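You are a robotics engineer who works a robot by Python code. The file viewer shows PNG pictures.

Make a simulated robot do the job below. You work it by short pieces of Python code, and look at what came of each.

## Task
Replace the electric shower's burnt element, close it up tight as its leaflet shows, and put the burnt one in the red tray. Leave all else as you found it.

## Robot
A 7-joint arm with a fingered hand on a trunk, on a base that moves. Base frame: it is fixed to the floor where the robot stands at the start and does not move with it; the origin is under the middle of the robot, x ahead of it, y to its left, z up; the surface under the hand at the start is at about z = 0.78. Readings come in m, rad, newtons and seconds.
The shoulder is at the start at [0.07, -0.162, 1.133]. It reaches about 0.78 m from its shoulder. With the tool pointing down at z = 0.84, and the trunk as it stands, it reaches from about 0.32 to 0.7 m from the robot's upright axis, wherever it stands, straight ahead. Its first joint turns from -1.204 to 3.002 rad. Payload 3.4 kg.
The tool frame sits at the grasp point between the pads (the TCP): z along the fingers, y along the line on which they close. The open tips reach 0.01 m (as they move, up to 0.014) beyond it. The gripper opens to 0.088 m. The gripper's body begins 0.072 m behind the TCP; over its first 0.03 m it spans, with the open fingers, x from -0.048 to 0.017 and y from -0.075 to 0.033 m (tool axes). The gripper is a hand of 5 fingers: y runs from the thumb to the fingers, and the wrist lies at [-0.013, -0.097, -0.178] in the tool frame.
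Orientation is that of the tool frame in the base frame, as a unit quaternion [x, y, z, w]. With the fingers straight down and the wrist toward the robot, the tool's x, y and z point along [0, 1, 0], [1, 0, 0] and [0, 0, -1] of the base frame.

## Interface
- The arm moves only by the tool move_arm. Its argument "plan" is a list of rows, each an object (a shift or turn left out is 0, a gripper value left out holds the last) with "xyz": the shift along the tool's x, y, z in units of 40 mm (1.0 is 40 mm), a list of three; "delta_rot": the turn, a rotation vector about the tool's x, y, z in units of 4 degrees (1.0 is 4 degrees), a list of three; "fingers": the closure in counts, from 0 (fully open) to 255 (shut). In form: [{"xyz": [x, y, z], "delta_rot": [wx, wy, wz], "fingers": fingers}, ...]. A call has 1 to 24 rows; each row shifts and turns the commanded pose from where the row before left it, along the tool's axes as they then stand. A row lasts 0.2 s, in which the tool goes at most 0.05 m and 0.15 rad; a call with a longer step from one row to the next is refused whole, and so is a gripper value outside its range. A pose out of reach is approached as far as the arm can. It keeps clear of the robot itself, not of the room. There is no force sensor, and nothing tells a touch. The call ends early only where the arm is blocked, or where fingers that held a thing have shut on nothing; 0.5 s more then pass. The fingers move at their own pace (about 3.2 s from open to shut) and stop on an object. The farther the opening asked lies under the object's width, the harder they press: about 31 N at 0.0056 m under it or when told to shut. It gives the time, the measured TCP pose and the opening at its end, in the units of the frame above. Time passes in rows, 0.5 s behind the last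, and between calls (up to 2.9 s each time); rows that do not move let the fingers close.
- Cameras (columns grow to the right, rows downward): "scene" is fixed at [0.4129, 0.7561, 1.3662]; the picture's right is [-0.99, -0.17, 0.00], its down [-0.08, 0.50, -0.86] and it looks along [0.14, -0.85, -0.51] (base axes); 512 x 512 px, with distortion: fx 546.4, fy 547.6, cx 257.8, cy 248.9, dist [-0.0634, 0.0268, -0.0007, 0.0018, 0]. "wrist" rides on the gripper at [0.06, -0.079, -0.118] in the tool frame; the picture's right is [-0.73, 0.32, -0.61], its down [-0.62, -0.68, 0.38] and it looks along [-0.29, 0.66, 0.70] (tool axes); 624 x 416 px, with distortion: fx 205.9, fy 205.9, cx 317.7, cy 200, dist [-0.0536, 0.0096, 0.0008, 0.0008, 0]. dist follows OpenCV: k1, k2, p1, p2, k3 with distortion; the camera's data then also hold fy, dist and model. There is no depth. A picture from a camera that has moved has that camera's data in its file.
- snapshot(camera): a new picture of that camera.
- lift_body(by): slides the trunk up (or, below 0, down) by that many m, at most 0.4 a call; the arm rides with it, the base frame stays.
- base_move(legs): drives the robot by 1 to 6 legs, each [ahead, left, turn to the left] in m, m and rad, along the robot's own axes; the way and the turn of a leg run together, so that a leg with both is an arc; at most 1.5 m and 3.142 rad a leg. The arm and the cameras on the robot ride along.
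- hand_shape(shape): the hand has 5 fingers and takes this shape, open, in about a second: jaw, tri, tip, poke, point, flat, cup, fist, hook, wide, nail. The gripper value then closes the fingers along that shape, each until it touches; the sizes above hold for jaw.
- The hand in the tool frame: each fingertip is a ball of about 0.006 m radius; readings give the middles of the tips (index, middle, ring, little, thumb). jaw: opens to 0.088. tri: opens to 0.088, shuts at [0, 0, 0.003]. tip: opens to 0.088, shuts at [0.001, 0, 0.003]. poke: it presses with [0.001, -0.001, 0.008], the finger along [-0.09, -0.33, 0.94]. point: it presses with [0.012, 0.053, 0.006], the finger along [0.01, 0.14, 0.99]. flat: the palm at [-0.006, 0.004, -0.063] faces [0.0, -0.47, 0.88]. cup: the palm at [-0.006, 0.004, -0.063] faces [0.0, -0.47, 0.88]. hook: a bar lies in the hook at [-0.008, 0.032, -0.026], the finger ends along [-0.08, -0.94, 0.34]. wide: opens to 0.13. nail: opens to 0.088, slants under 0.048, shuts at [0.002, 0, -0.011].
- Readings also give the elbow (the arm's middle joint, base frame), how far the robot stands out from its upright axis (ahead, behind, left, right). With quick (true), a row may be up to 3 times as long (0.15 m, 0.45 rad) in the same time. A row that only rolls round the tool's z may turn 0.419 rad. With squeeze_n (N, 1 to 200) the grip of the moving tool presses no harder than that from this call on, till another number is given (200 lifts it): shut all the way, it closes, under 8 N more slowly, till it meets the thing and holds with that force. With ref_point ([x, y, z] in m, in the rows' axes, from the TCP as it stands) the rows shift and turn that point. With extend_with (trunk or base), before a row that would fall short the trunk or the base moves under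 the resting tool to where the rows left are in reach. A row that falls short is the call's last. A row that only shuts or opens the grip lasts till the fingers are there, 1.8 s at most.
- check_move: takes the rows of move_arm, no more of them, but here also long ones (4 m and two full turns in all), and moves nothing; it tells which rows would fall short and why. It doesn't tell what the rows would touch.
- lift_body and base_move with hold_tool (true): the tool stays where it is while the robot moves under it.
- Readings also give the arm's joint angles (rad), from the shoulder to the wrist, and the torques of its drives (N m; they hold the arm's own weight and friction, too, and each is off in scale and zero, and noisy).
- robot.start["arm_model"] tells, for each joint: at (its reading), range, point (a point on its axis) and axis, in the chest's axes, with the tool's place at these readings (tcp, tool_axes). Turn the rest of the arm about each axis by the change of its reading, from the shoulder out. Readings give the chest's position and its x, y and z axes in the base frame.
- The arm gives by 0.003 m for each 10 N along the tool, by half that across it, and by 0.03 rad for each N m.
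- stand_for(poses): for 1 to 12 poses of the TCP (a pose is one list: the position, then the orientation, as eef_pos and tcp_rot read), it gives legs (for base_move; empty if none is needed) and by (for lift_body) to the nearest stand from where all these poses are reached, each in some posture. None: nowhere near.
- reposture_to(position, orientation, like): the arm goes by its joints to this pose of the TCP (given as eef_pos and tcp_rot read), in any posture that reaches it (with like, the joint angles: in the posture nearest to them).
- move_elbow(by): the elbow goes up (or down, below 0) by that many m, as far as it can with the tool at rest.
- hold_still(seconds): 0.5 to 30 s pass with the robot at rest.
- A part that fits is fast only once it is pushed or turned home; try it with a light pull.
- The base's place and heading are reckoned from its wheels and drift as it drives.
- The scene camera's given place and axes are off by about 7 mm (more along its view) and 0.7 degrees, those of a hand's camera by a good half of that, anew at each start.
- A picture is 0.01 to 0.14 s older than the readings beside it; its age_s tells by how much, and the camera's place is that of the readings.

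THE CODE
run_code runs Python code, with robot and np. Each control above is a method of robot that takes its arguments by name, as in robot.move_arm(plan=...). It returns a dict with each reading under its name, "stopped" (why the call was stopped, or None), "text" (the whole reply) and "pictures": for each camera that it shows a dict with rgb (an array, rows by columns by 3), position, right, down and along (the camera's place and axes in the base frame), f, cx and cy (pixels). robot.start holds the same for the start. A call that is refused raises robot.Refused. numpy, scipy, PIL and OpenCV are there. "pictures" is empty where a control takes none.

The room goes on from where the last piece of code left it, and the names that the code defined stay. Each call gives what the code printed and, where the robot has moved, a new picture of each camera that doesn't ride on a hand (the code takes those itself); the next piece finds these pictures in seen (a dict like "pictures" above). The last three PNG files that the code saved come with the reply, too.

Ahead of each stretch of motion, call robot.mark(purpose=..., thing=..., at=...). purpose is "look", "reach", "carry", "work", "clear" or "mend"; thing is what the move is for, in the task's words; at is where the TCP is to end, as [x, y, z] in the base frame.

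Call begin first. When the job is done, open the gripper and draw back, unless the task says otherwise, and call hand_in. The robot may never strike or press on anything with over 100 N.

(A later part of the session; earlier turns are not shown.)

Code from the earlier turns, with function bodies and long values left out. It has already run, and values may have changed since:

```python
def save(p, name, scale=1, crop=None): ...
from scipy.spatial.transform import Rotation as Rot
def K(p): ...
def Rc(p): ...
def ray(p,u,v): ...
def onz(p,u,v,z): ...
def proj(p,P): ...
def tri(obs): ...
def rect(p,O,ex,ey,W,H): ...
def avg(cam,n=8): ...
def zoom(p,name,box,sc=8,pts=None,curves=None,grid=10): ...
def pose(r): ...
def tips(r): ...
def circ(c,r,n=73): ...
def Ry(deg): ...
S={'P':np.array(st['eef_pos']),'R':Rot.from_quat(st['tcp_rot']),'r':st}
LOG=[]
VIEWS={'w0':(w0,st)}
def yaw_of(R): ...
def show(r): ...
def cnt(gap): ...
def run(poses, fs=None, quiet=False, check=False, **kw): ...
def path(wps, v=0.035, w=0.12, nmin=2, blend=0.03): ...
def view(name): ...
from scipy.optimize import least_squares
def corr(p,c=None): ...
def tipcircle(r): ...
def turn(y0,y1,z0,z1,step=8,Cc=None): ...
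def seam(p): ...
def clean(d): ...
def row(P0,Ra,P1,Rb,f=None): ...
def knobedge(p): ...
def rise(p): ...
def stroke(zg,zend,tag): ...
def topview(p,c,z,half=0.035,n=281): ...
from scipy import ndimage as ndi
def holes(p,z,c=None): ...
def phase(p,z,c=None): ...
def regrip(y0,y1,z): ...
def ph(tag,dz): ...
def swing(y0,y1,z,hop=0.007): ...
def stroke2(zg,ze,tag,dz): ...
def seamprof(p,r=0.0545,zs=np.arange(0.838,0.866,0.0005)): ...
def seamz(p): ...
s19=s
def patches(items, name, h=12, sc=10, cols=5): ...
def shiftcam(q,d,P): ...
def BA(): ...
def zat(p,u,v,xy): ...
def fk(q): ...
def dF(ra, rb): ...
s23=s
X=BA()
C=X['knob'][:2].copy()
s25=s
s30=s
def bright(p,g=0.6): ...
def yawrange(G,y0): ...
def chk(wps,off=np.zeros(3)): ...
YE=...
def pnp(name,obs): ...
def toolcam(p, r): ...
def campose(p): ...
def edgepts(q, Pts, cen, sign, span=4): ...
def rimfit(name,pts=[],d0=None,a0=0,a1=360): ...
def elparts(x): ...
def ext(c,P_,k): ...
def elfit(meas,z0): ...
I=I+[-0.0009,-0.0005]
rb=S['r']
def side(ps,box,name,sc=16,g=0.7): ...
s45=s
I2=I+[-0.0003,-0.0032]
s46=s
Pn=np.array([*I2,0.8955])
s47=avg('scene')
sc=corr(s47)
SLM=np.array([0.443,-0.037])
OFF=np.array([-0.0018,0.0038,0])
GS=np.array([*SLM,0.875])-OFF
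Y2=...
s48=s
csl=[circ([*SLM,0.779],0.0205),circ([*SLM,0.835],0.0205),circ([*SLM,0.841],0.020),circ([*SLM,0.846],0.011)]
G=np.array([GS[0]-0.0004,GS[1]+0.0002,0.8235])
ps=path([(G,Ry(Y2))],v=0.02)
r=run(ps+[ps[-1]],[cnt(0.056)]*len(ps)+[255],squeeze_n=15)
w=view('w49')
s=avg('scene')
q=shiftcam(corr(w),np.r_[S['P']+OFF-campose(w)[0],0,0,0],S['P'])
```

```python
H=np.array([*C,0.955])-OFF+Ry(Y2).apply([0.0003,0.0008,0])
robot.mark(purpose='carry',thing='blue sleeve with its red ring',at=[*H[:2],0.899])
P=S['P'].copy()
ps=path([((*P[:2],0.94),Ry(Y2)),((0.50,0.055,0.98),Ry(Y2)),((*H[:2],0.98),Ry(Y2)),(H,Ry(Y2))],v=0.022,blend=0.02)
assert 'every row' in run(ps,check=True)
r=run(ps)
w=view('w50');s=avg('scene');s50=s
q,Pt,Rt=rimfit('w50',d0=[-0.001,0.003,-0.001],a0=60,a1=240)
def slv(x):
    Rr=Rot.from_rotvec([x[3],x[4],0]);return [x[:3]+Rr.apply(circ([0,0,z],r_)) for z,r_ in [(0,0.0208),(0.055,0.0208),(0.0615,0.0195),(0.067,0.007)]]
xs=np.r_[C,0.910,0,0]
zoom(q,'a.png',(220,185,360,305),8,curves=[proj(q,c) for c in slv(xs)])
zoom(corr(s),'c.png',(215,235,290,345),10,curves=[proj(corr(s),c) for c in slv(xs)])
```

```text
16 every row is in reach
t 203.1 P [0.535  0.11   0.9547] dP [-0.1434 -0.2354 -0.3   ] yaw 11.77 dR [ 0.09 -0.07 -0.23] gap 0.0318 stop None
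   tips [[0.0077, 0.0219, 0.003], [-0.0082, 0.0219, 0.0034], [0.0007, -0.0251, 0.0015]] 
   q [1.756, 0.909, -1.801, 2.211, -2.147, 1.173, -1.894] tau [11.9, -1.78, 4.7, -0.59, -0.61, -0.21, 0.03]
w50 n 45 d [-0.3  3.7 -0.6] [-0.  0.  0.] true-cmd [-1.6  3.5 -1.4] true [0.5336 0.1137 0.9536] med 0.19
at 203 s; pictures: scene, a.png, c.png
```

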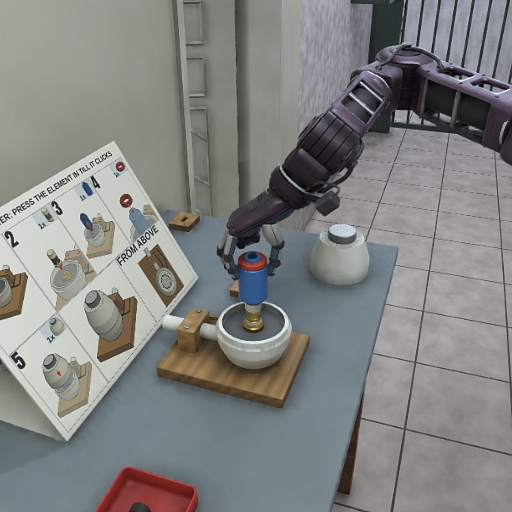

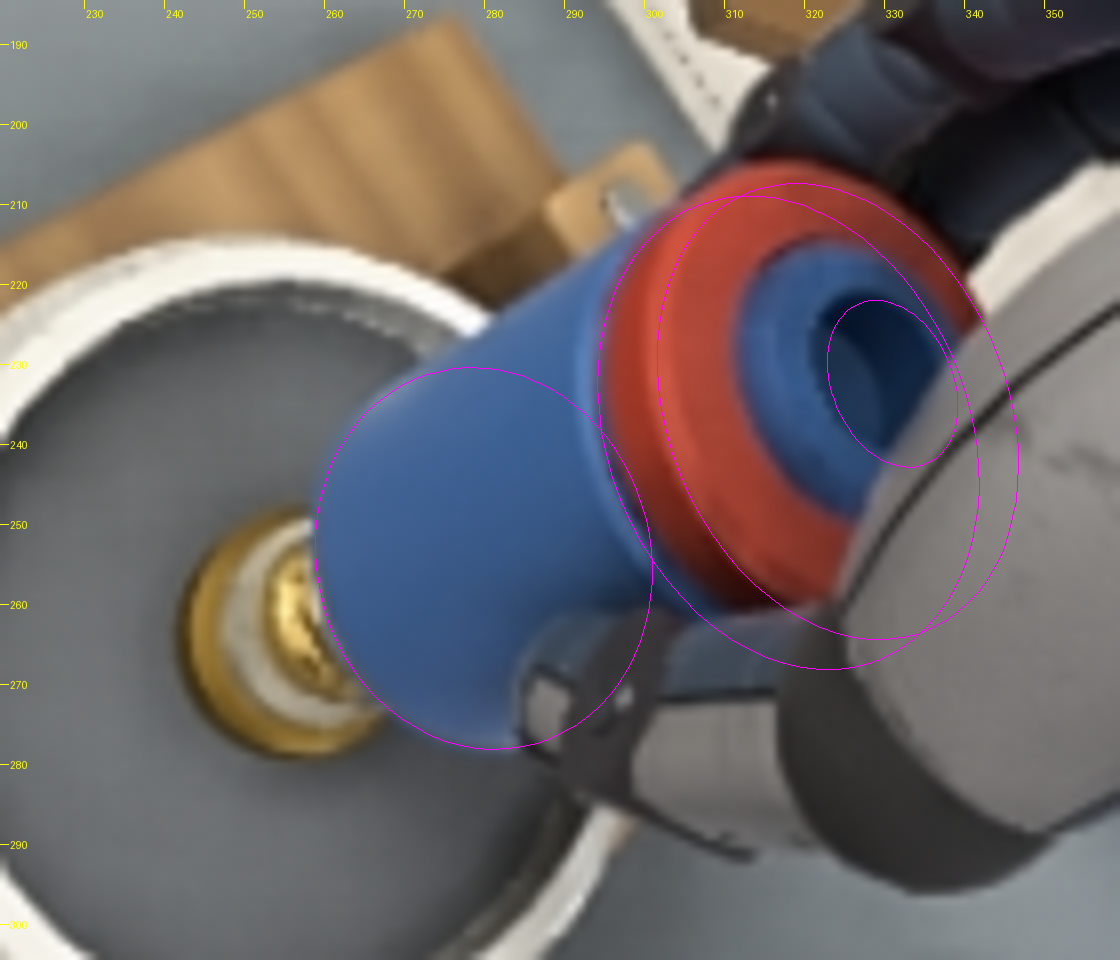

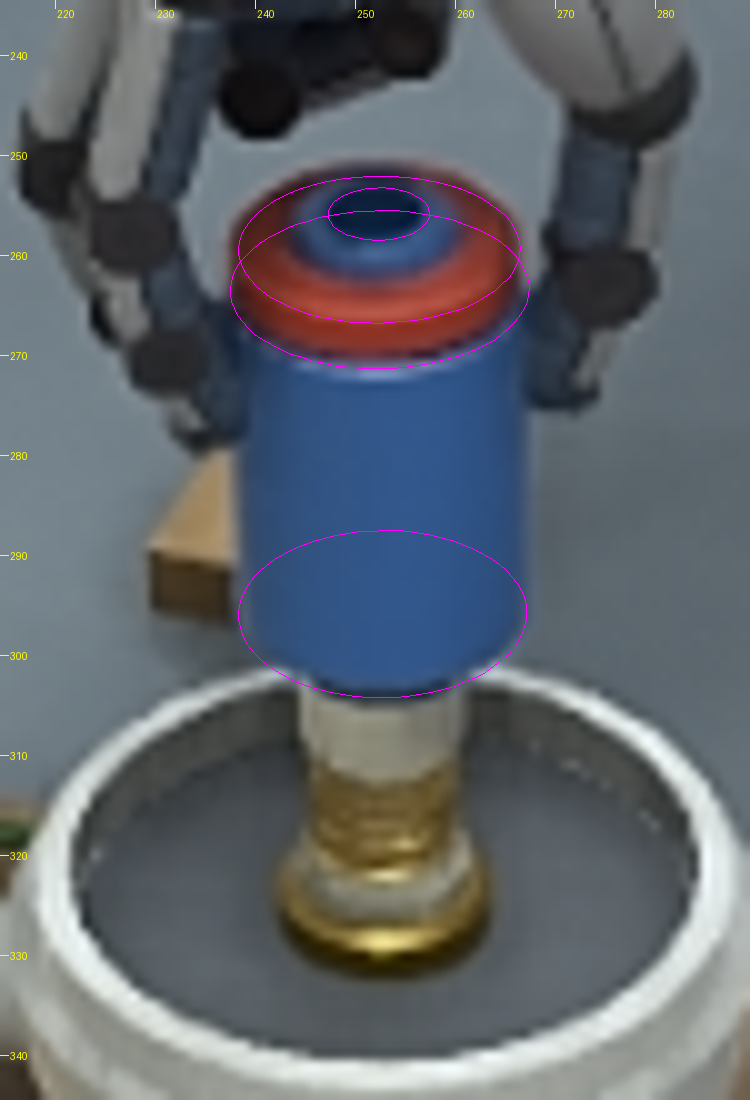

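```python
rb=S['r'];J=S['P'][:2]+[-0.0003,0]
r=run([(np.array([*J,z]),Ry(Y2)) for z in (0.950,0.942,0.932,0.922,0.913,0.907,0.904,0.902,0.900,0.8988)]);print(dF(rb,r))
w=view('w51');s=avg('scene');s51=s
q,Pt,Rt=rimfit('w51',d0=[-0.001,0.003,-0.001],a0=60,a1=240)
xs=np.r_[C,0.854,0,0]
zoom(q,'a.png',(220,185,360,305),8,curves=[proj(q,c) for c in slv(xs)])
side([s23,s25,s51],(230,278,276,345),'b.png',sc=11,g=0.8)
```

```text
t 205.6 P [0.5357 0.1107 0.898 ] dP [ 0.8566  0.4646 -0.8   ] yaw 11.77 dR [ 0.18 -0.14 -0.23] gap 0.0319 stop None
   tips [[0.0077, 0.0219, 0.003], [-0.0082, 0.0219, 0.0034], [-0.0003, -0.0248, 0.0022]] 
   q [1.627, 0.892, -1.868, 2.185, -2.335, 1.107, -1.819] tau [11.86, -1.51, 4.61, -0.41, -0.55, -0.15, -0.03]
[-0.8 -0.5  0.5]
w51 n 45 d [-2.7  3.3 -1.8] [-0.  0. -0.] true-cmd [-0.6  3.8 -1.9] true [0.5343 0.114  0.8969] med 0.20
at 206 s; pictures: scene, a.png, b.png
```

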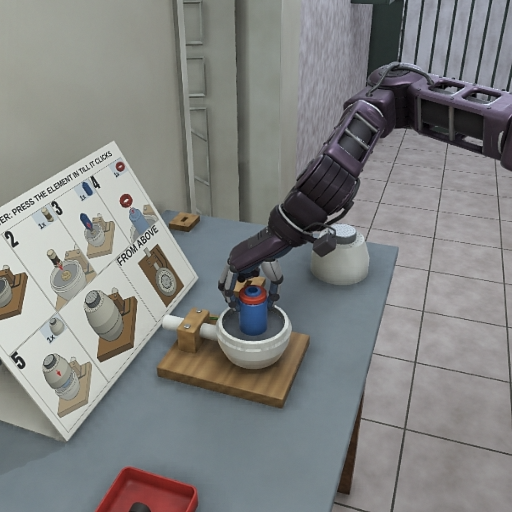

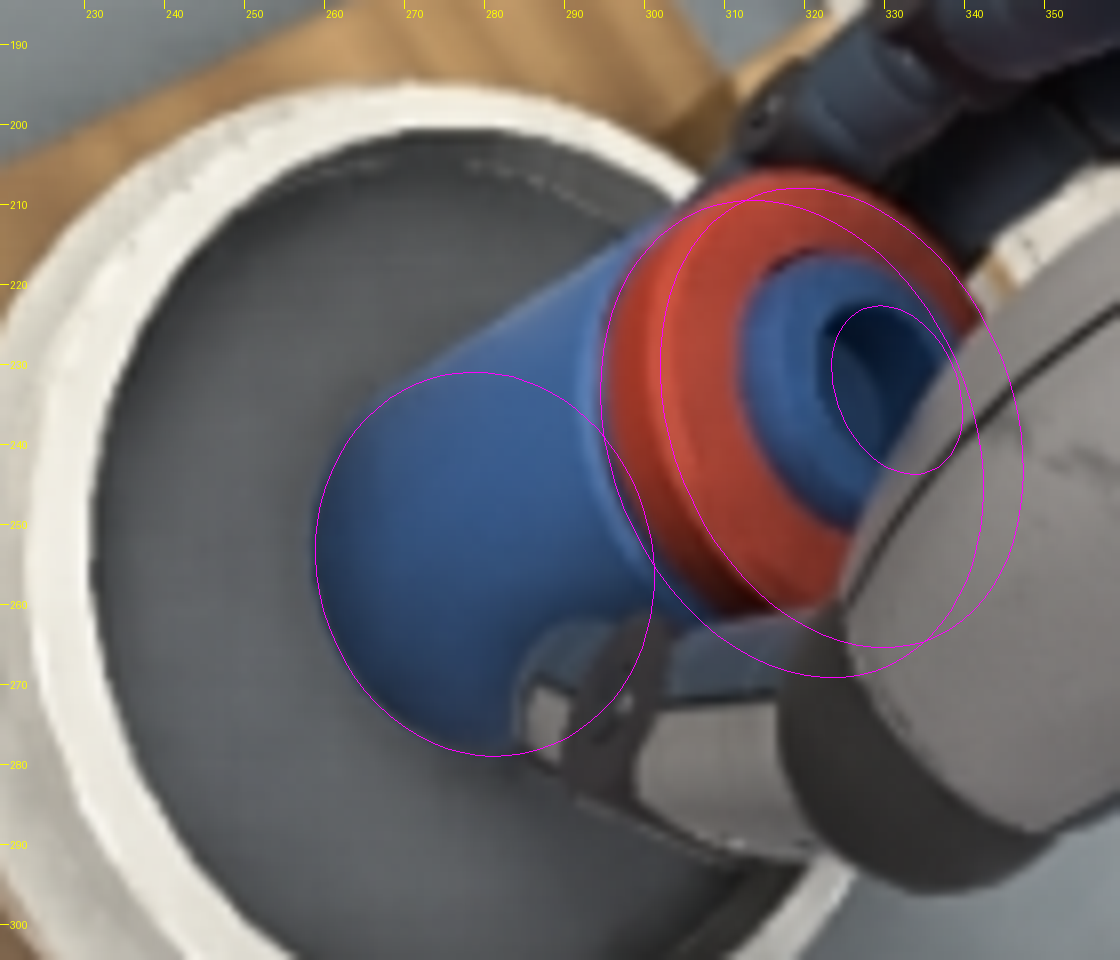

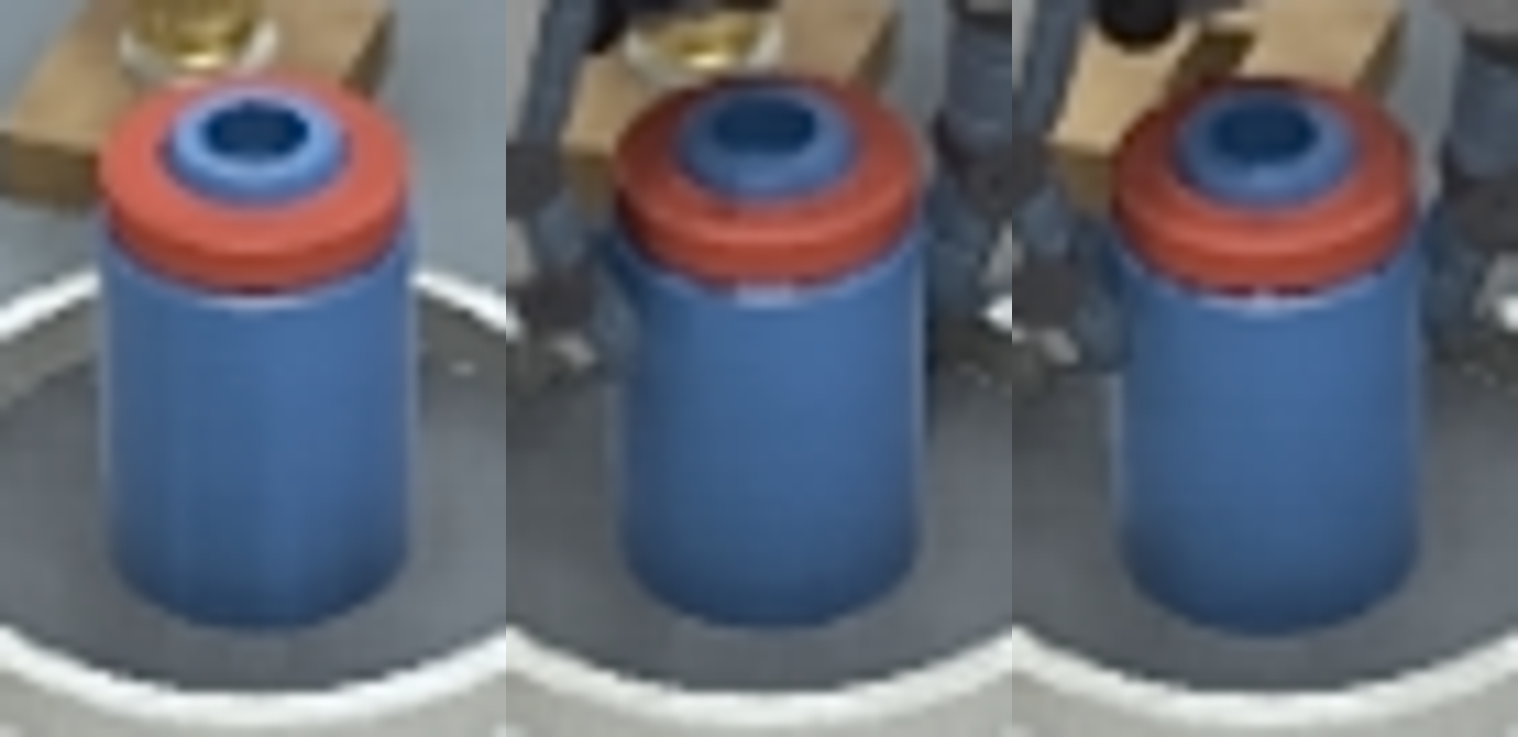

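```python
robot.mark(purpose='work',thing='blue sleeve with its red ring',at=[*J,0.8968])
rb=S['r']
r=run([(np.array([*J,0.8968]),Ry(Y2))]);print(dF(rb,r))
robot.mark(purpose='clear',thing='blue sleeve with its red ring',at=[*J,0.96])
r=run([(S['P'],S['R'])],cnt(0.074))
CM=X['knobT'][:2].copy();GC=np.array([*CM,0.90])-OFF
for Y3 in (12,0,-10,-20,-35):
    ps=path([((*J,0.965),Ry(Y2)),((*GC[:2],0.945),Ry(Y3)),(GC,Ry(Y3))],v=0.032,blend=0.02)
    if 'every row' in run(ps+[(GC-[0,0,0.04],Ry(Y3+6)),(GC+[0,0,0.13],Ry(Y3+6))],check=True): break
print(Y3);assert r['finger_gap']>0.06
robot.mark(purpose='reach',thing="shower's cover",at=[*GC[:2],0.864])
r=run(ps,cnt(0.074))
w=view('w52');s=avg('scene');s52=s
side([s23,s52],(230,278,276,345),'b.png',sc=13,g=0.8)
def knobtool(p,ztool):
    # knob centre and hole phase in tool axes; height from the hexagon's size
    P,R=campose(p)
    for it in range(2):
        cc,rad,pha=phase(p,P[2]-ztool,P[:2]);h=ztool+0.1189;ztool=h*0.004975/rad-0.1189 if it==0 else ztool
    return R.inv().apply(np.r_[cc,P[2]-ztool]-P),pha
P,R=campose(w);cc=phase(w,0.8677+(P[2]-0.899),P[:2]);print(cc,'knob-TCP',cc[0]-P[:2])
q=shiftcam(corr(w),np.r_[S['P']+OFF-[0,0,0.001]-P,0,0,0],S['P'])
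ck=[circ([*CM,0.8677],0.025),circ([*CM,0.852],0.0435)]
zoom(q,'a.png',(200,170,350,320),6,curves=[proj(q,c) for c in ck])
zoom(corr(s),'c.png',(290,170,390,290),7,curves=[proj(corr(s),c) for c in ck],pts=proj(corr(s),tips(r)[[0,1,4]]+OFF))
```

```text
t 206.3 P [0.5345 0.1103 0.8972] dP [-0.3434  0.0646  0.4   ] yaw 11.77 dR [ 0.18 -0.14 -0.23] gap 0.0318 stop None
   tips [[0.0077, 0.0219, 0.003], [-0.0075, 0.0223, 0.0034], [-0.0013, -0.0257, 0.001]] 
   q [1.623, 0.894, -1.868, 2.189, -2.34, 1.107, -1.815] tau [11.25, -0.8, 4.1, 0.3, -0.33, -0.05, -0.02]
[-2.2 -0.8  0.3]
t 207.7 P [0.5344 0.1103 0.8967] dP [-0.4434  0.0646 -0.1   ] yaw 11.77 dR [ 0.18 -0.14 -0.23] gap 0.0732 stop None
   tips [[0.0086, 0.0431, 0.0028], [-0.008, 0.0434, 0.003], [0.0002, -0.0442, 0.0015]] 
   q [1.623, 0.892, -1.869, 2.189, -2.342, 1.107, -1.815] tau [12.23, -1.24, 4.82, -0.04, -0.47, -0.11, -0.01]
17 would fall short: row 12, 13, 14, 15, 16, 17 (row 12: joint 7 at its end (1 is at the shoulder); short by 0.007 m and 0.0 rad; another posture of the arm reaches the last pose; with extend_with the robot looks for a place from which the rows are in reach)
17 would fall short: row 17 (row 17: joint 7 at its end (1 is at the shoulder); short by 0.064 m and 0.0 rad; another posture of the arm reaches the last pose; with extend_with the robot looks for a place from which the rows are in reach)
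17 every row is in reach
-10
t 211.7 P [ 0.4147 -0.1929  0.8996] dP [-2.2202  0.0668 -0.4   ] yaw -9.98 dR [ 0.22 -0.26  0.02] gap 0.0733 stop None
   tips [[0.0081, 0.0422, 0.0024], [-0.008, 0.0434, 0.003], [0.0002, -0.0442, 0.0015]] 
   q [1.827, 1.909, -1.972, 2.175, -2.077, 0.92, -2.546] tau [1.67, -3.62, 4.76, -0.14, -0.31, -0.35, 0.03]
(array([ 0.417 , -0.1941]), np.float64(0.004933343508749883), np.float64(59.57604471617056)) knob-TCP [ 0.0023 -0.0003]
at 212 s; pictures: scene, b.png, a.png, c.png
```

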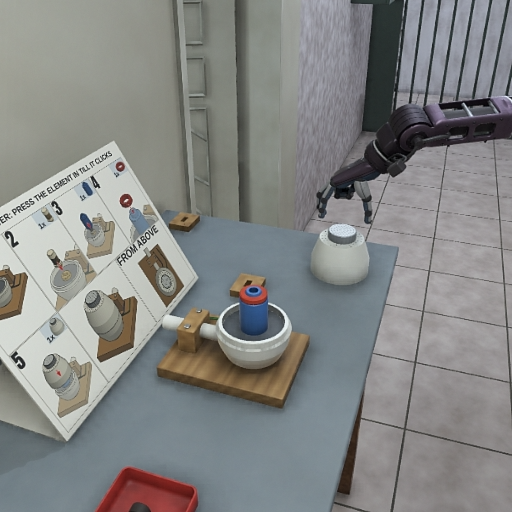

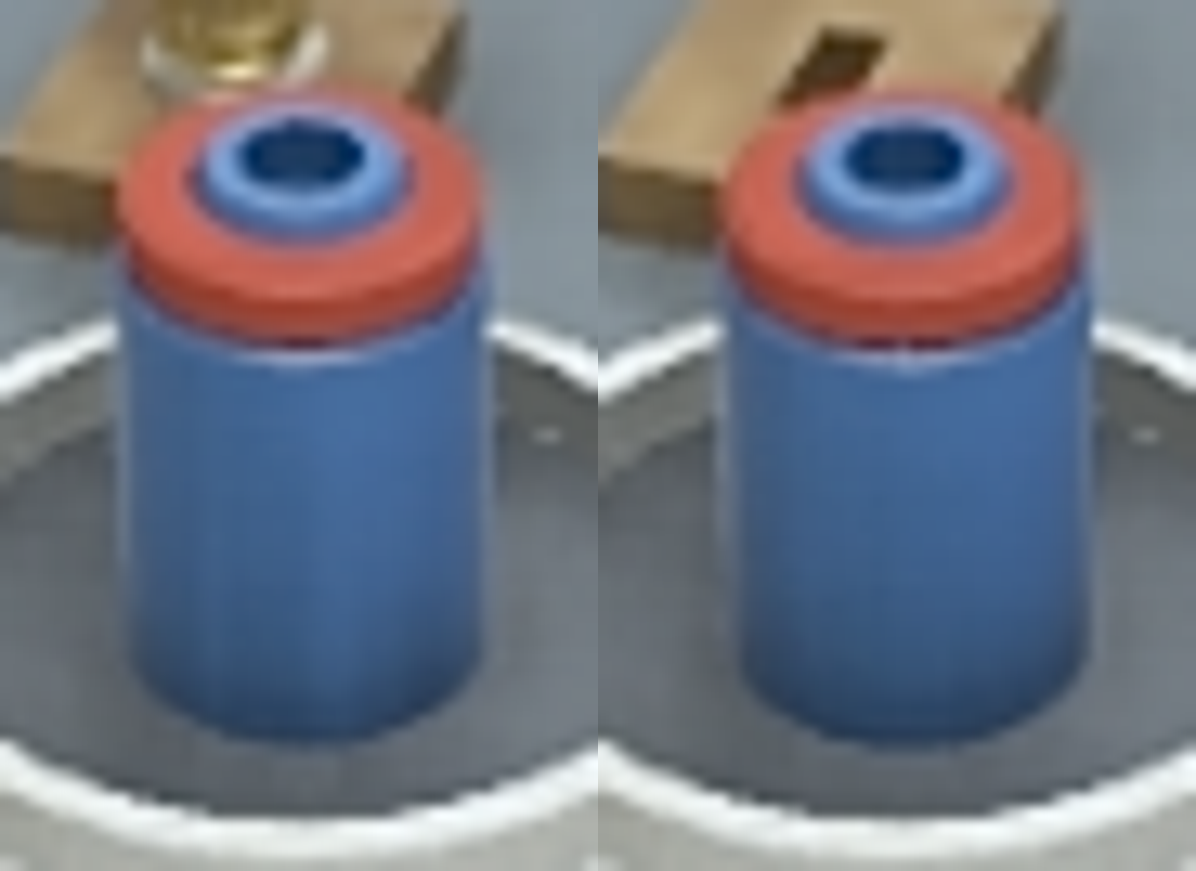

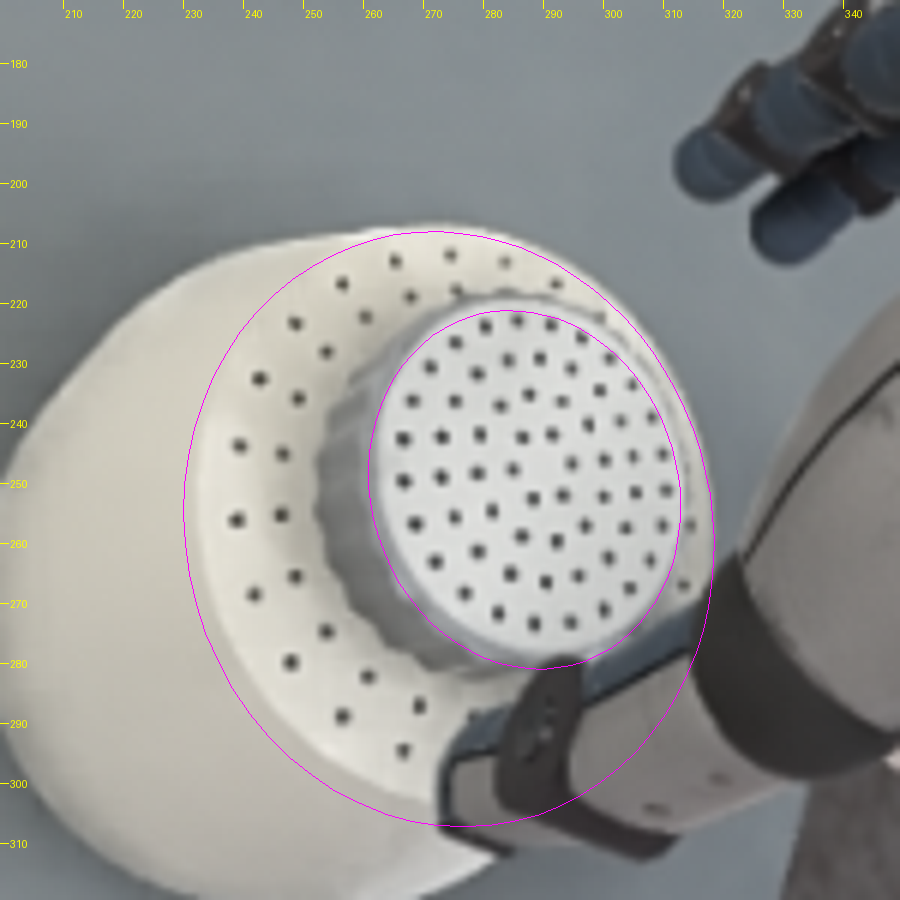

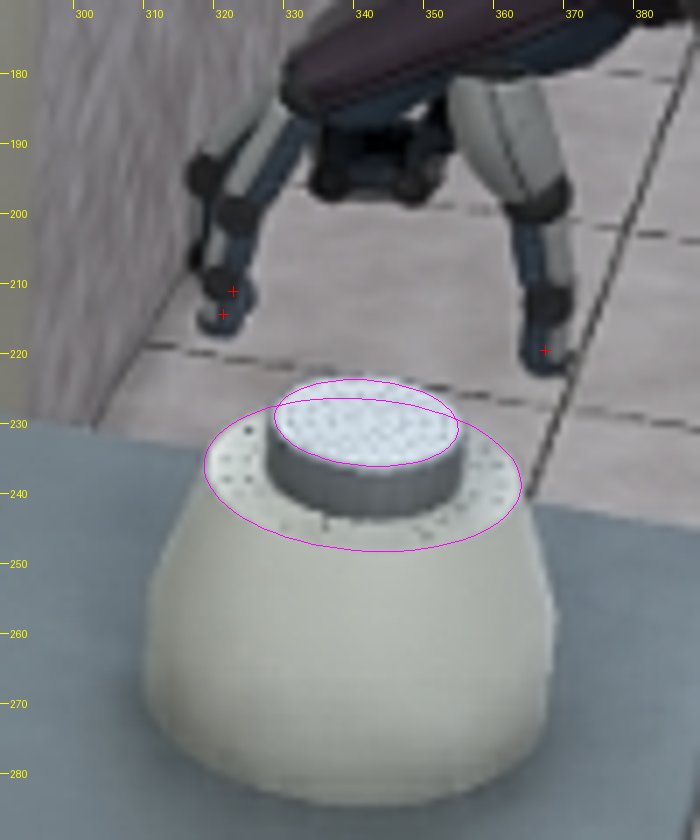

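```python
G=np.array([GC[0]+0.0023,GC[1]-0.0005,0.8645])
robot.mark(purpose='reach',thing="shower's cover",at=G.tolist())
ps=path([(G,Ry(Y3))],v=0.018)
r=run(ps+[ps[-1]],[cnt(0.068)]*len(ps)+[255],squeeze_n=200);print(tipcircle(r))
w=view('w53');s=avg('scene');s53=s
print(knobtool(w,-0.004),knobtool(VIEWS['w20a'][0],-0.004))
zoom(w,'a.png',(190,160,380,335),5)
zoom(VIEWS['w20a'][0],'b.png',(190,160,380,335),5)
zoom(corr(s),'c.png',(290,170,390,290),7,curves=[proj(corr(s),c) for c in ck])
```

```text
t 214.4 P [ 0.4179 -0.1928  0.8651] dP [-1.3202  0.6668  0.6   ] yaw -9.98 dR [ 0.22 -0.26  0.02] gap 0.0371 stop None
   tips [[0.0093, 0.0292, 0.0028], [-0.007, 0.0286, 0.0028], [-0.0008, -0.0288, 0.0034]] 
   q [1.791, 1.871, -2.08, 2.136, -2.187, 0.801, -2.464] tau [2.29, -3.14, 4.8, 0.41, -0.26, -0.29, -0.07]
(array([0.0022, 0.0006]), np.float64(0.029510353501929782), array([ 0.4188, -0.1907,  0.8651]))
(array([ 0.001 , -0.0005, -0.0039]), np.float64(0.911814239874572)) (array([-0.0003,  0.0007, -0.0046]), np.float64(8.593620695087074))
at 214 s; pictures: scene, a.png, b.png, c.png
```

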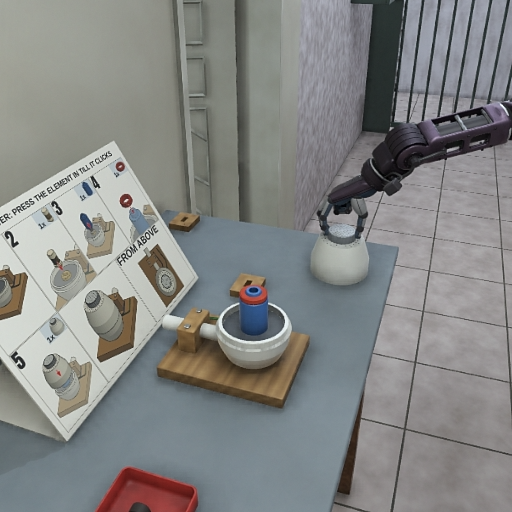

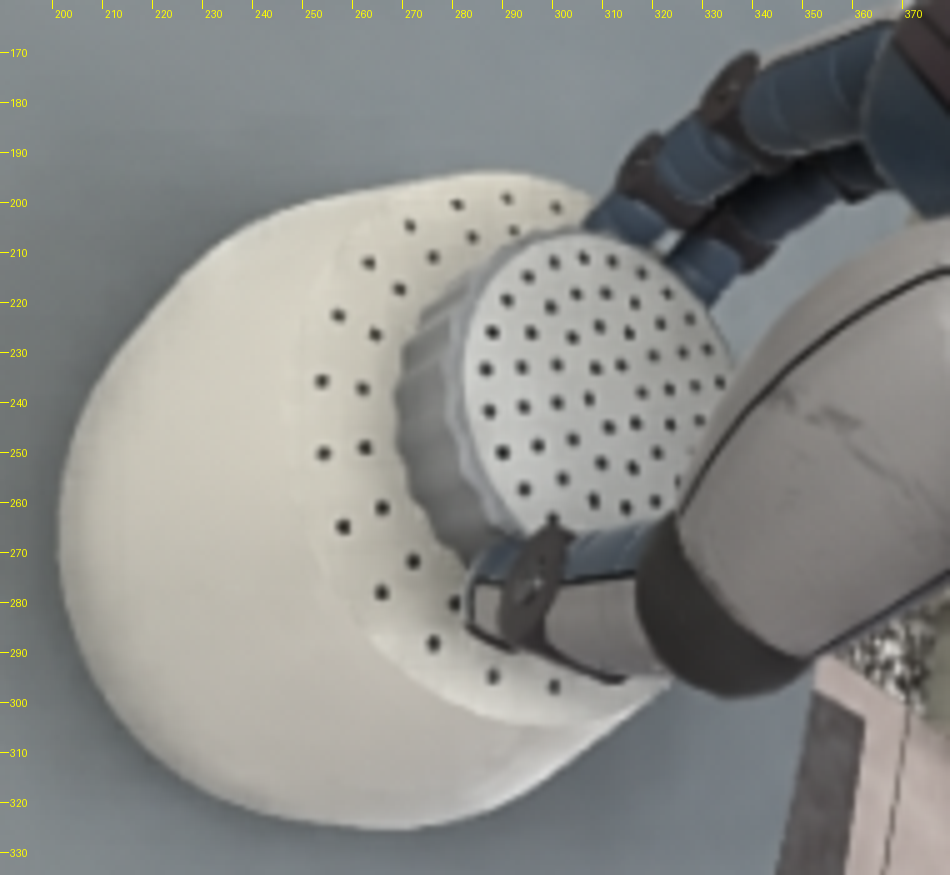

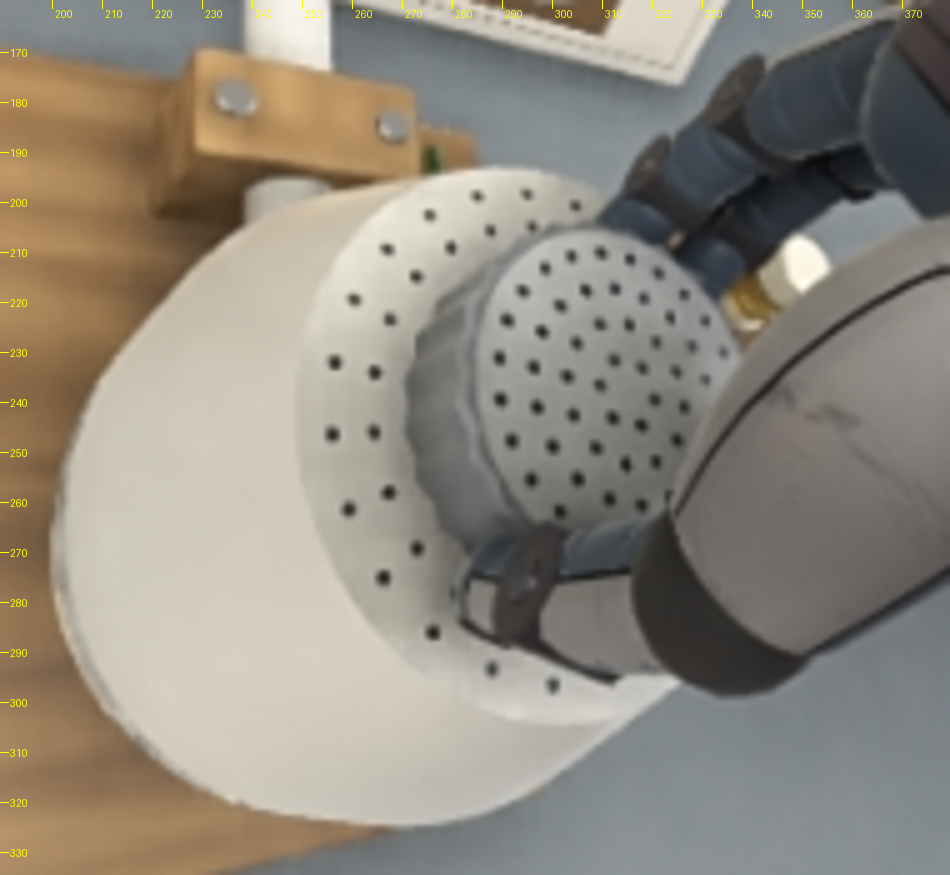

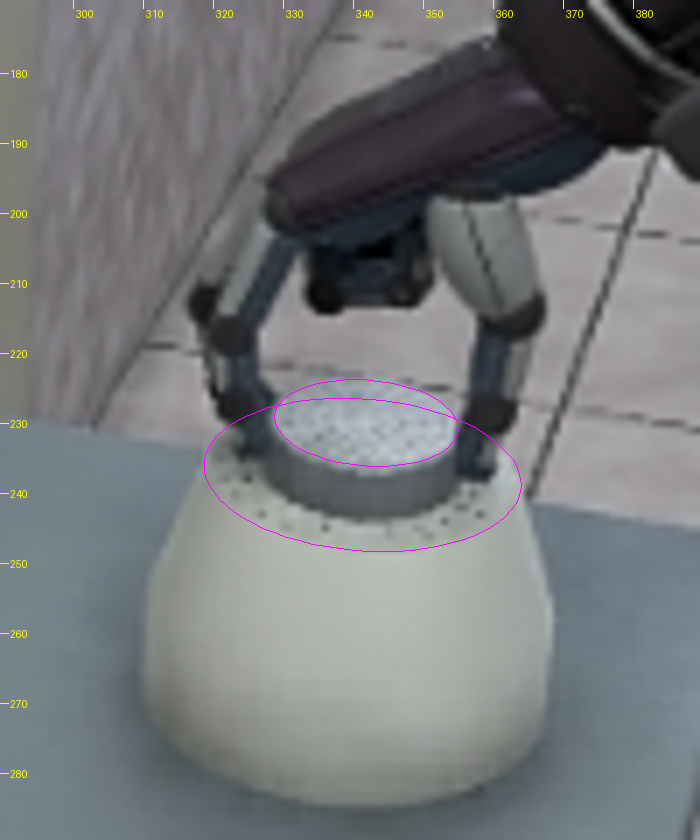

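```python
P=S['P'].copy();CA=C-OFF[:2]
for Y4 in (56,52,48,44,40):
    ps=path([((*P[:2],0.93),Ry(Y3)),((0.48,-0.03,1.035),Ry(12)),((*CA,1.035),Ry(34))],v=0.028,blend=0.025)
    dn=[(np.array([*CA,z]),Ry(34+(Y4-34)*k)) for z,k in [(1.028,.1),(1.012,.35),(0.995,.6),(0.978,.85),(0.966,1),(0.961,1)]]
    if 'every row' in run(ps+dn,check=True): break
Y4-=2;dn=[(np.array([*CA,z]),Ry(34+(Y4-34)*k)) for z,k in [(1.028,.1),(1.012,.35),(0.995,.6),(0.978,.85),(0.966,1),(0.961,1)]]
assert 'every row' in run(ps+dn,check=True)
print(Y4)
robot.mark(purpose='carry',thing="shower's cover",at=[*CA,0.948])
r=run(ps+dn)
w=view('w54');s=avg('scene');s54=s
print(knobtool(w,-0.004))
zoom(w,'a.png',(180,160,380,345),5)
side([s19,s54],(205,245,300,375),'b.png',sc=8,g=1)
```

```text
22 would fall short: row 21 (row 21: joint 7 at its end (1 is at the shoulder); short by 0.01 m and 0.052 rad; another posture of the arm reaches the last pose; with extend_with the robot looks for a place from which the rows are in reach)
22 every row is in reach
22 every row is in reach
50
t 219.8 P [0.5358 0.1101 0.9612] dP [1.3767 0.3243 0.2   ] yaw 49.50 dR [ 0.28 -0.23 -0.5 ] gap 0.0366 stop None
   tips [[0.0076, 0.0289, 0.0025], [-0.0079, 0.0283, 0.0033], [-0.0008, -0.0306, 0.0035]] 
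   q [1.705, 1.002, -1.719, 2.033, -1.649, 0.867, -2.932] tau [12.68, -1.12, 5.09, -0.46, -0.18, -0.37, 0.02]
(array([-0.0007,  0.0004, -0.002 ]), np.float64(59.52291925624969))
at 220 s; pictures: scene, a.png, b.png
```

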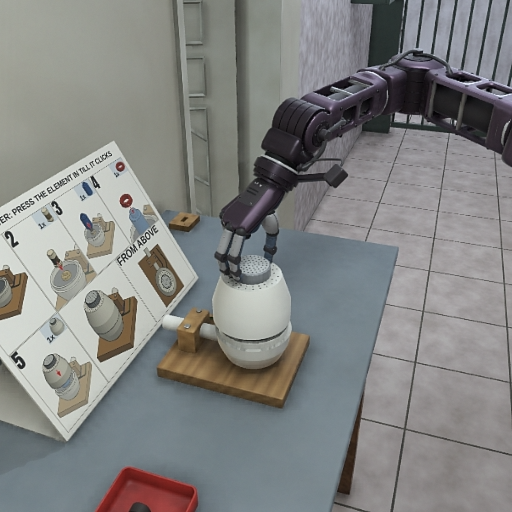

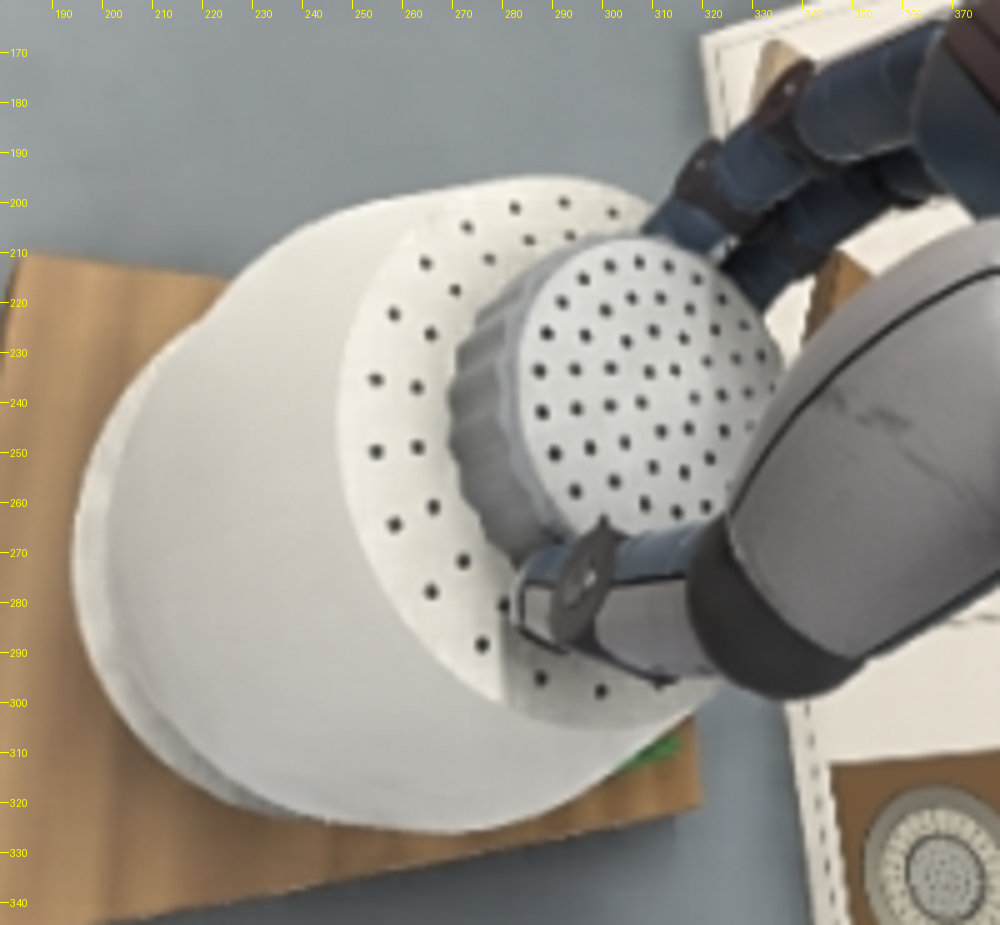

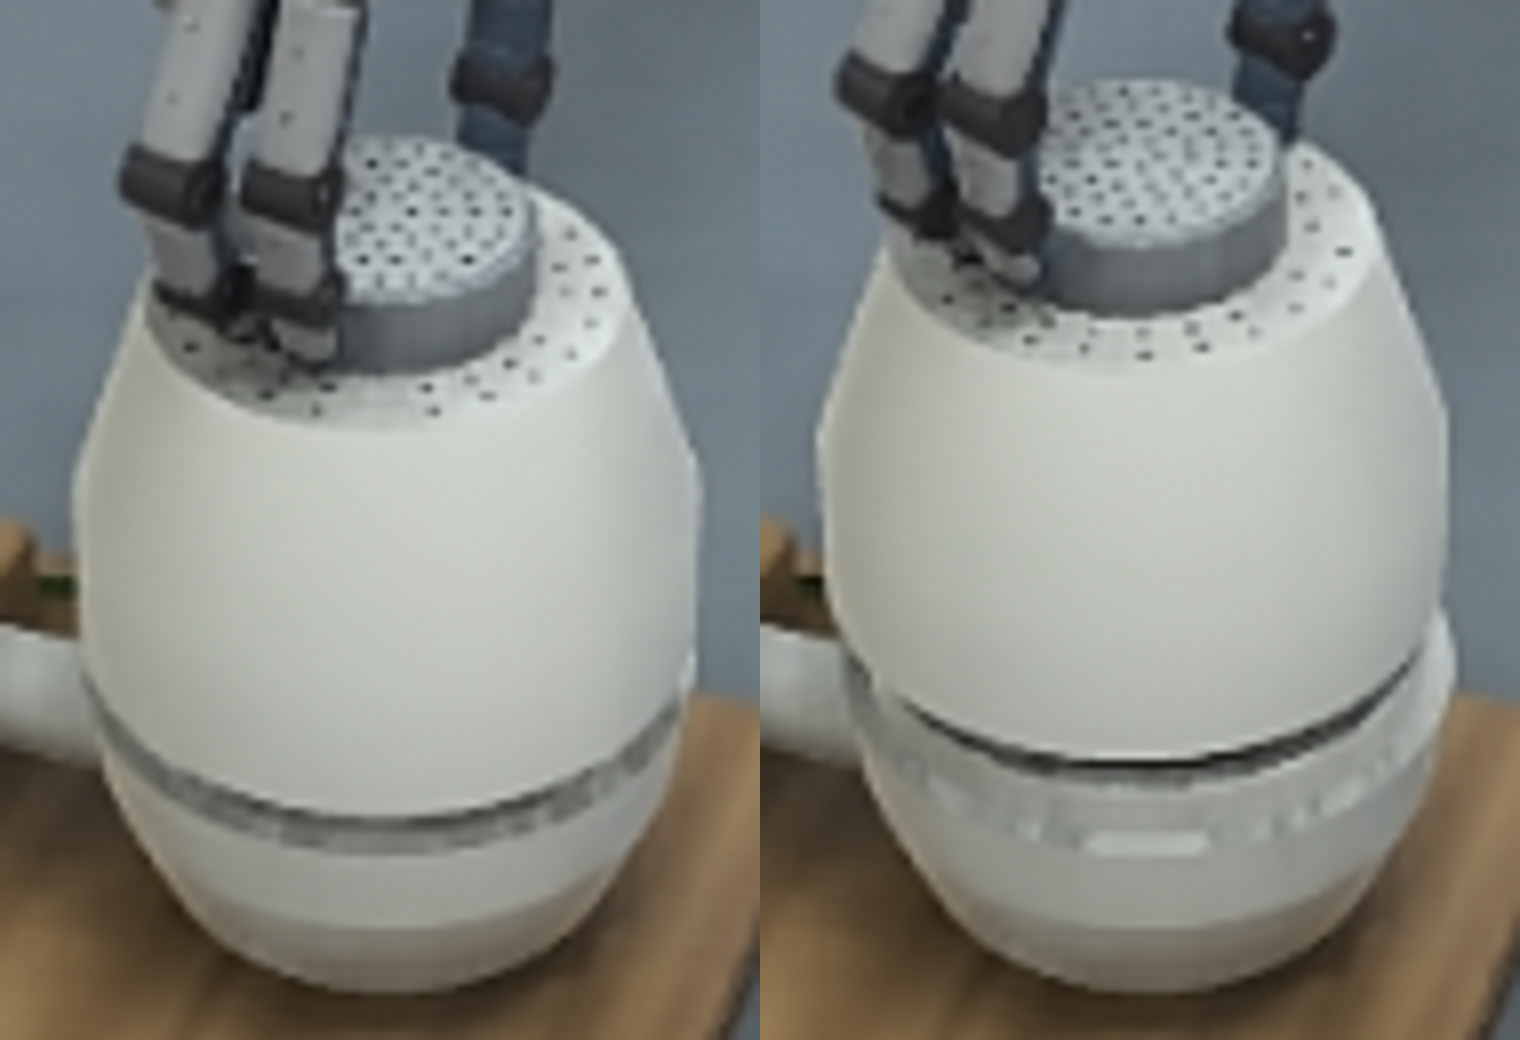

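```python
def arc(z,r_,a0,a1,st=4):
    a=np.radians(np.arange(a0,a1,st));return np.stack([r_*np.cos(a),r_*np.sin(a),0*a+z],1),np.array([0,0,z])
def linepts(A,B,k0=0.08,k1=0.92,n=25): return A+(B-A)*np.linspace(k0,k1,n)[:,None]
def edge2(q,Pts,out,sign,span=4,chan=None,thr=1.0):
    im=q['rgb'].astype(float);g=im.mean(2) if chan is None else im[...,0]-im[...,2]
    g=ndi.gaussian_filter(g,0.5);U=proj(q,Pts);N=proj(q,Pts+out*0.01)-U
    Tn=np.gradient(U,axis=0);Nn=np.stack([Tn[:,1],-Tn[:,0]],1);Nn/=np.linalg.norm(Nn,axis=1)[:,None];Nn*=np.sign((Nn*N).sum(1))[:,None]
    t=np.arange(-span,span+.01,0.1);off=np.full(len(U),np.nan)
    for i,(u,n) in enumerate(zip(U,Nn)):
        pr=ndi.map_coordinates(g,(u+t[:,None]*n)[:,::-1].T,order=3,prefilter=False);d=sign*np.gradient(pr);k=np.argmax(d)
        if d[k]>thr and 0<k<len(t)-1: off[i]=t[k]
    return U+off[:,None]*Nn,Nn,off
BC=np.mean([X[k] for k in ('bFL','bFR','bNL','bNR')],0)
def boardfit(name,d0):
    p,r=VIEWS[name];q=corr(p);P,R=campose(p);d=np.r_[d0,0,0,0]
    segs=[(X['bNL'],X['bNR'],.08,.92),(X['bNL'],X['bFL'],.04,.25),(X['bNR'],X['bFR'],.04,.9),(X['bFR'],X['bFL'],.03,.13)]
    for it in range(3):
        c=shiftcam(q,d,P);EP=[];EU=[];EN=[]
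        for A,B_,k0,k1 in segs:
            L=linepts(A,B_,k0,k1);U,Nn,o=edge2(c,L,(A+B_)/2-BC,-1,span=4 if it==0 else 2.5,chan=1,thr=0.5);m=~np.isnan(o);EP+=[L[m]];EU+=[U[m]];EN+=[Nn[m]]
        EP,EU,EN=map(np.concatenate,(EP,EU,EN))
        f=lambda d:np.r_[((proj(shiftcam(q,d,P),EP)-EU)*EN).sum(1)/0.8,(d[:3]-d0)/[.003,.003,.001],d[3:]/[.002,.002,.004]]
        d=least_squares(f,d,loss='cauchy',x_scale=0.001).x
    cmd=[l[0] for l in LOG if l[2] is r][0];print(name,len(EP),'true-cmd',((P+d[:3]-cmd)*1000).round(1),np.degrees(d[3:]).round(2))
    return shiftcam(q,d,P)
def knobuv(p):
    P,R=campose(p);z=P[2]+0.004;return proj(corr(p),[*phase(p,z,P[:2])[0],z])[0]
def covfit(sp,wq,wp,z0):
    c=corr(sp);x=np.r_[C,z0,0,0];kuv=knobuv(wp);az=100.5
    ex=np.array([np.cos(np.radians(az-86)),np.sin(np.radians(az-86)),0]);ex2=np.array([np.cos(np.radians(az+86)),np.sin(np.radians(az+86)),0])
    feats=[(arc(0,0.055,az-55,az+55)[0],None,-1),(arc(0.0745,0.0268,az-5,az+50)[0],None,1),
           (linepts(ex*0.0555+[0,0,0.016],ex*0.056+[0,0,0.036],n=12),ex,-1),(linepts(ex2*0.0555+[0,0,0.012],ex2*0.056+[0,0,0.036],n=12),ex2,-1)]
    T=lambda x,L:x[:3]+Rot.from_rotvec([x[3],x[4],0]).apply(L)
    for it in range(3):
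        EP=[];EU=[];EN=[]
        for L,o,sg in feats:
            U,Nn,off=edge2(c,T(x,L),L*[1,1,0] if o is None else o*0.05,sg,span=3.5 if it==0 else 1.5);m=~np.isnan(off);EP+=[L[m]];EU+=[U[m]];EN+=[Nn[m]]
        EP,EU,EN=map(np.concatenate,(EP,EU,EN))
        f=lambda x:np.r_[((proj(c,T(x,EP))-EU)*EN).sum(1)/0.4,(proj(wq,T(x,np.array([[0,0,0.0906]])))[0]-kuv)/0.2,x[3:]/0.05]
        so=least_squares(f,x,loss='soft_l1',x_scale=[.001]*3+[.01]*2);x=so.x
    print(len(EP),'rim',((x[:3]-[*C,0.8524])*1000).round(2),'tilt',np.degrees(x[3:]).round(2),'rms %.2f'%np.sqrt(np.mean(so.fun**2)));return x
qr=boardfit('w19b',np.zeros(3));xr=covfit(s19,qr,VIEWS['w19b'][0],0.8613)
qn=boardfit('w54',np.array([-0.001,0.0035,-0.001]));xn=covfit(s54,qn,w,0.873)
print('diff',((xn-xr)[:3]*1000).round(2),np.degrees((xn-xr)[3:]))
zoom(qn,'a.png',(150,180,350,370),5,curves=[proj(qn,np.concatenate([linepts(X[a],X[b],0,1) for a,b in [('bFL','bNL'),('bNL','bNR'),('bNR','bFR'),('bFR','bFL')]])),proj(qn,circ([*C,0.8524],0.0555))])
```

```text
w19b 94 true-cmd [ 1.3 -1.  -3.9] [0.04 0.06 0.06]
66 rim [0.31 0.32 8.73] tilt [ 0.52 -0.05] rms 1.49
w54 100 true-cmd [ 1.5  3.6 -1.2] [0.04 0.08 0.04]
65 rim [ 2.37 -0.95 20.68] tilt [-0.19  0.04] rms 1.62
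diff [ 2.06 -1.27 11.95] [-0.7054  0.0882]
at 220 s; pictures: a.png
```

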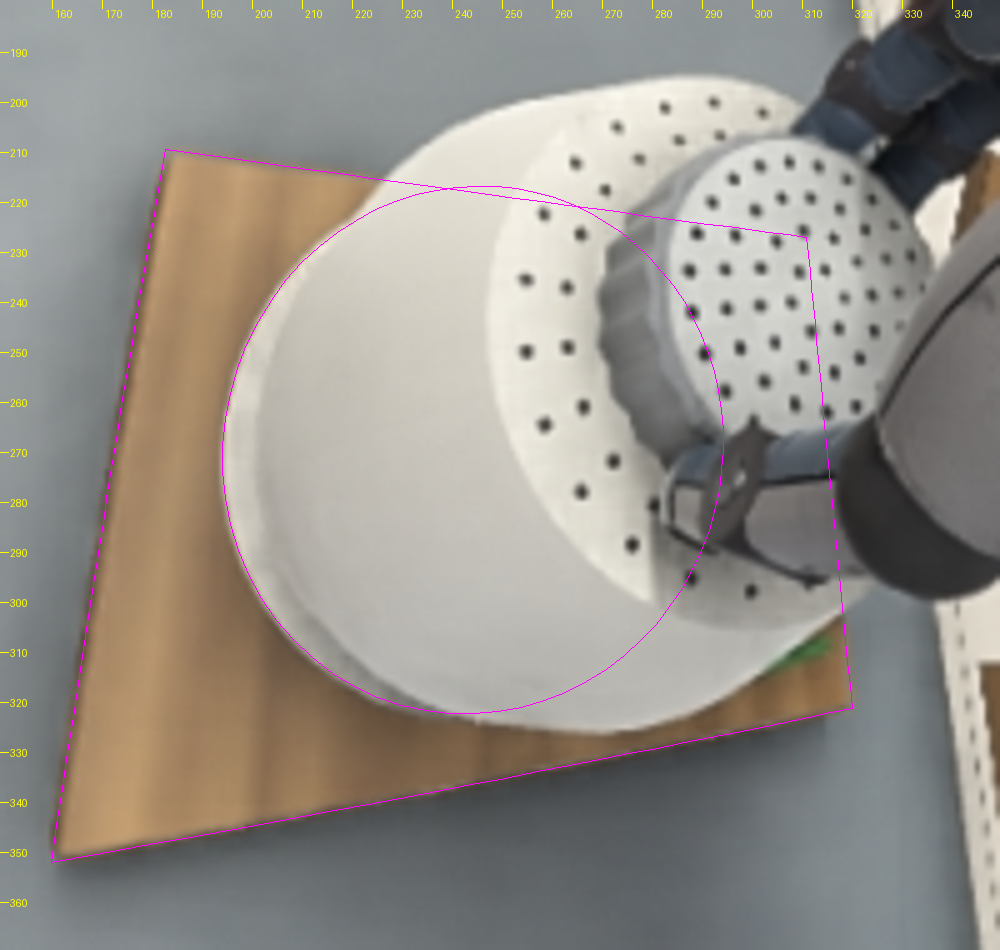

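```python
CB=S['P'][:2]+[-0.0021,0.0012];rb=S['r']
robot.mark(purpose='carry',thing="shower's cover",at=[*CB,0.948])
r=run([(np.array([*CB,z]),Ry(Y4)) for z in (0.958,0.955,0.9525,0.9505,0.949,0.9478)]);print(dF(rb,r))
w=view('w55');s=avg('scene');s55=s
qn=boardfit('w55',np.array([0.001,0.0035,0]));xn=covfit(s,qn,w,0.8615);print('diff',((xn-xr)[:3]*1000).round(2),np.degrees((xn-xr)[3:]),seamz(s19),seamz(s))
side([s19,s],(205,245,300,375),'b.png',sc=8,g=1)
for ye in (-114,-108,-102,-96):
    run(turn(Y4,ye,0.9478,0.9465,step=8,Cc=CB),check=True)
```

```text
t 221.1 P [0.5328 0.1106 0.9498] dP [ 0.4767 -0.3757  2.    ] yaw 49.87 dR [ 0.24 -0.33 -0.13] gap 0.0365 stop None
   tips [[0.0076, 0.0289, 0.0025], [-0.0079, 0.0283, 0.0033], [-0.0008, -0.0306, 0.0035]] 
   q [1.684, 1.0, -1.747, 2.042, -1.689, 0.833, -2.918] tau [9.52, -2.97, 4.32, 0.17, 0.19, -0.4, -0.03]
[ 0.2  3.7 -5.1]
w55 100 true-cmd [1.7 2.8 0.7] [0.02 0.35 0.01]
66 rim [-0.07  0.28  8.77] tilt [0.46 0.55] rms 1.67
diff [-0.38 -0.04  0.04] [-0.0565  0.6008] 0.8613061639207317 0.8613640334572821
22 every row is in reach
21 every row is in reach
20 every row is in reach
20 every row is in reach
at 221 s; pictures: scene, b.png
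```

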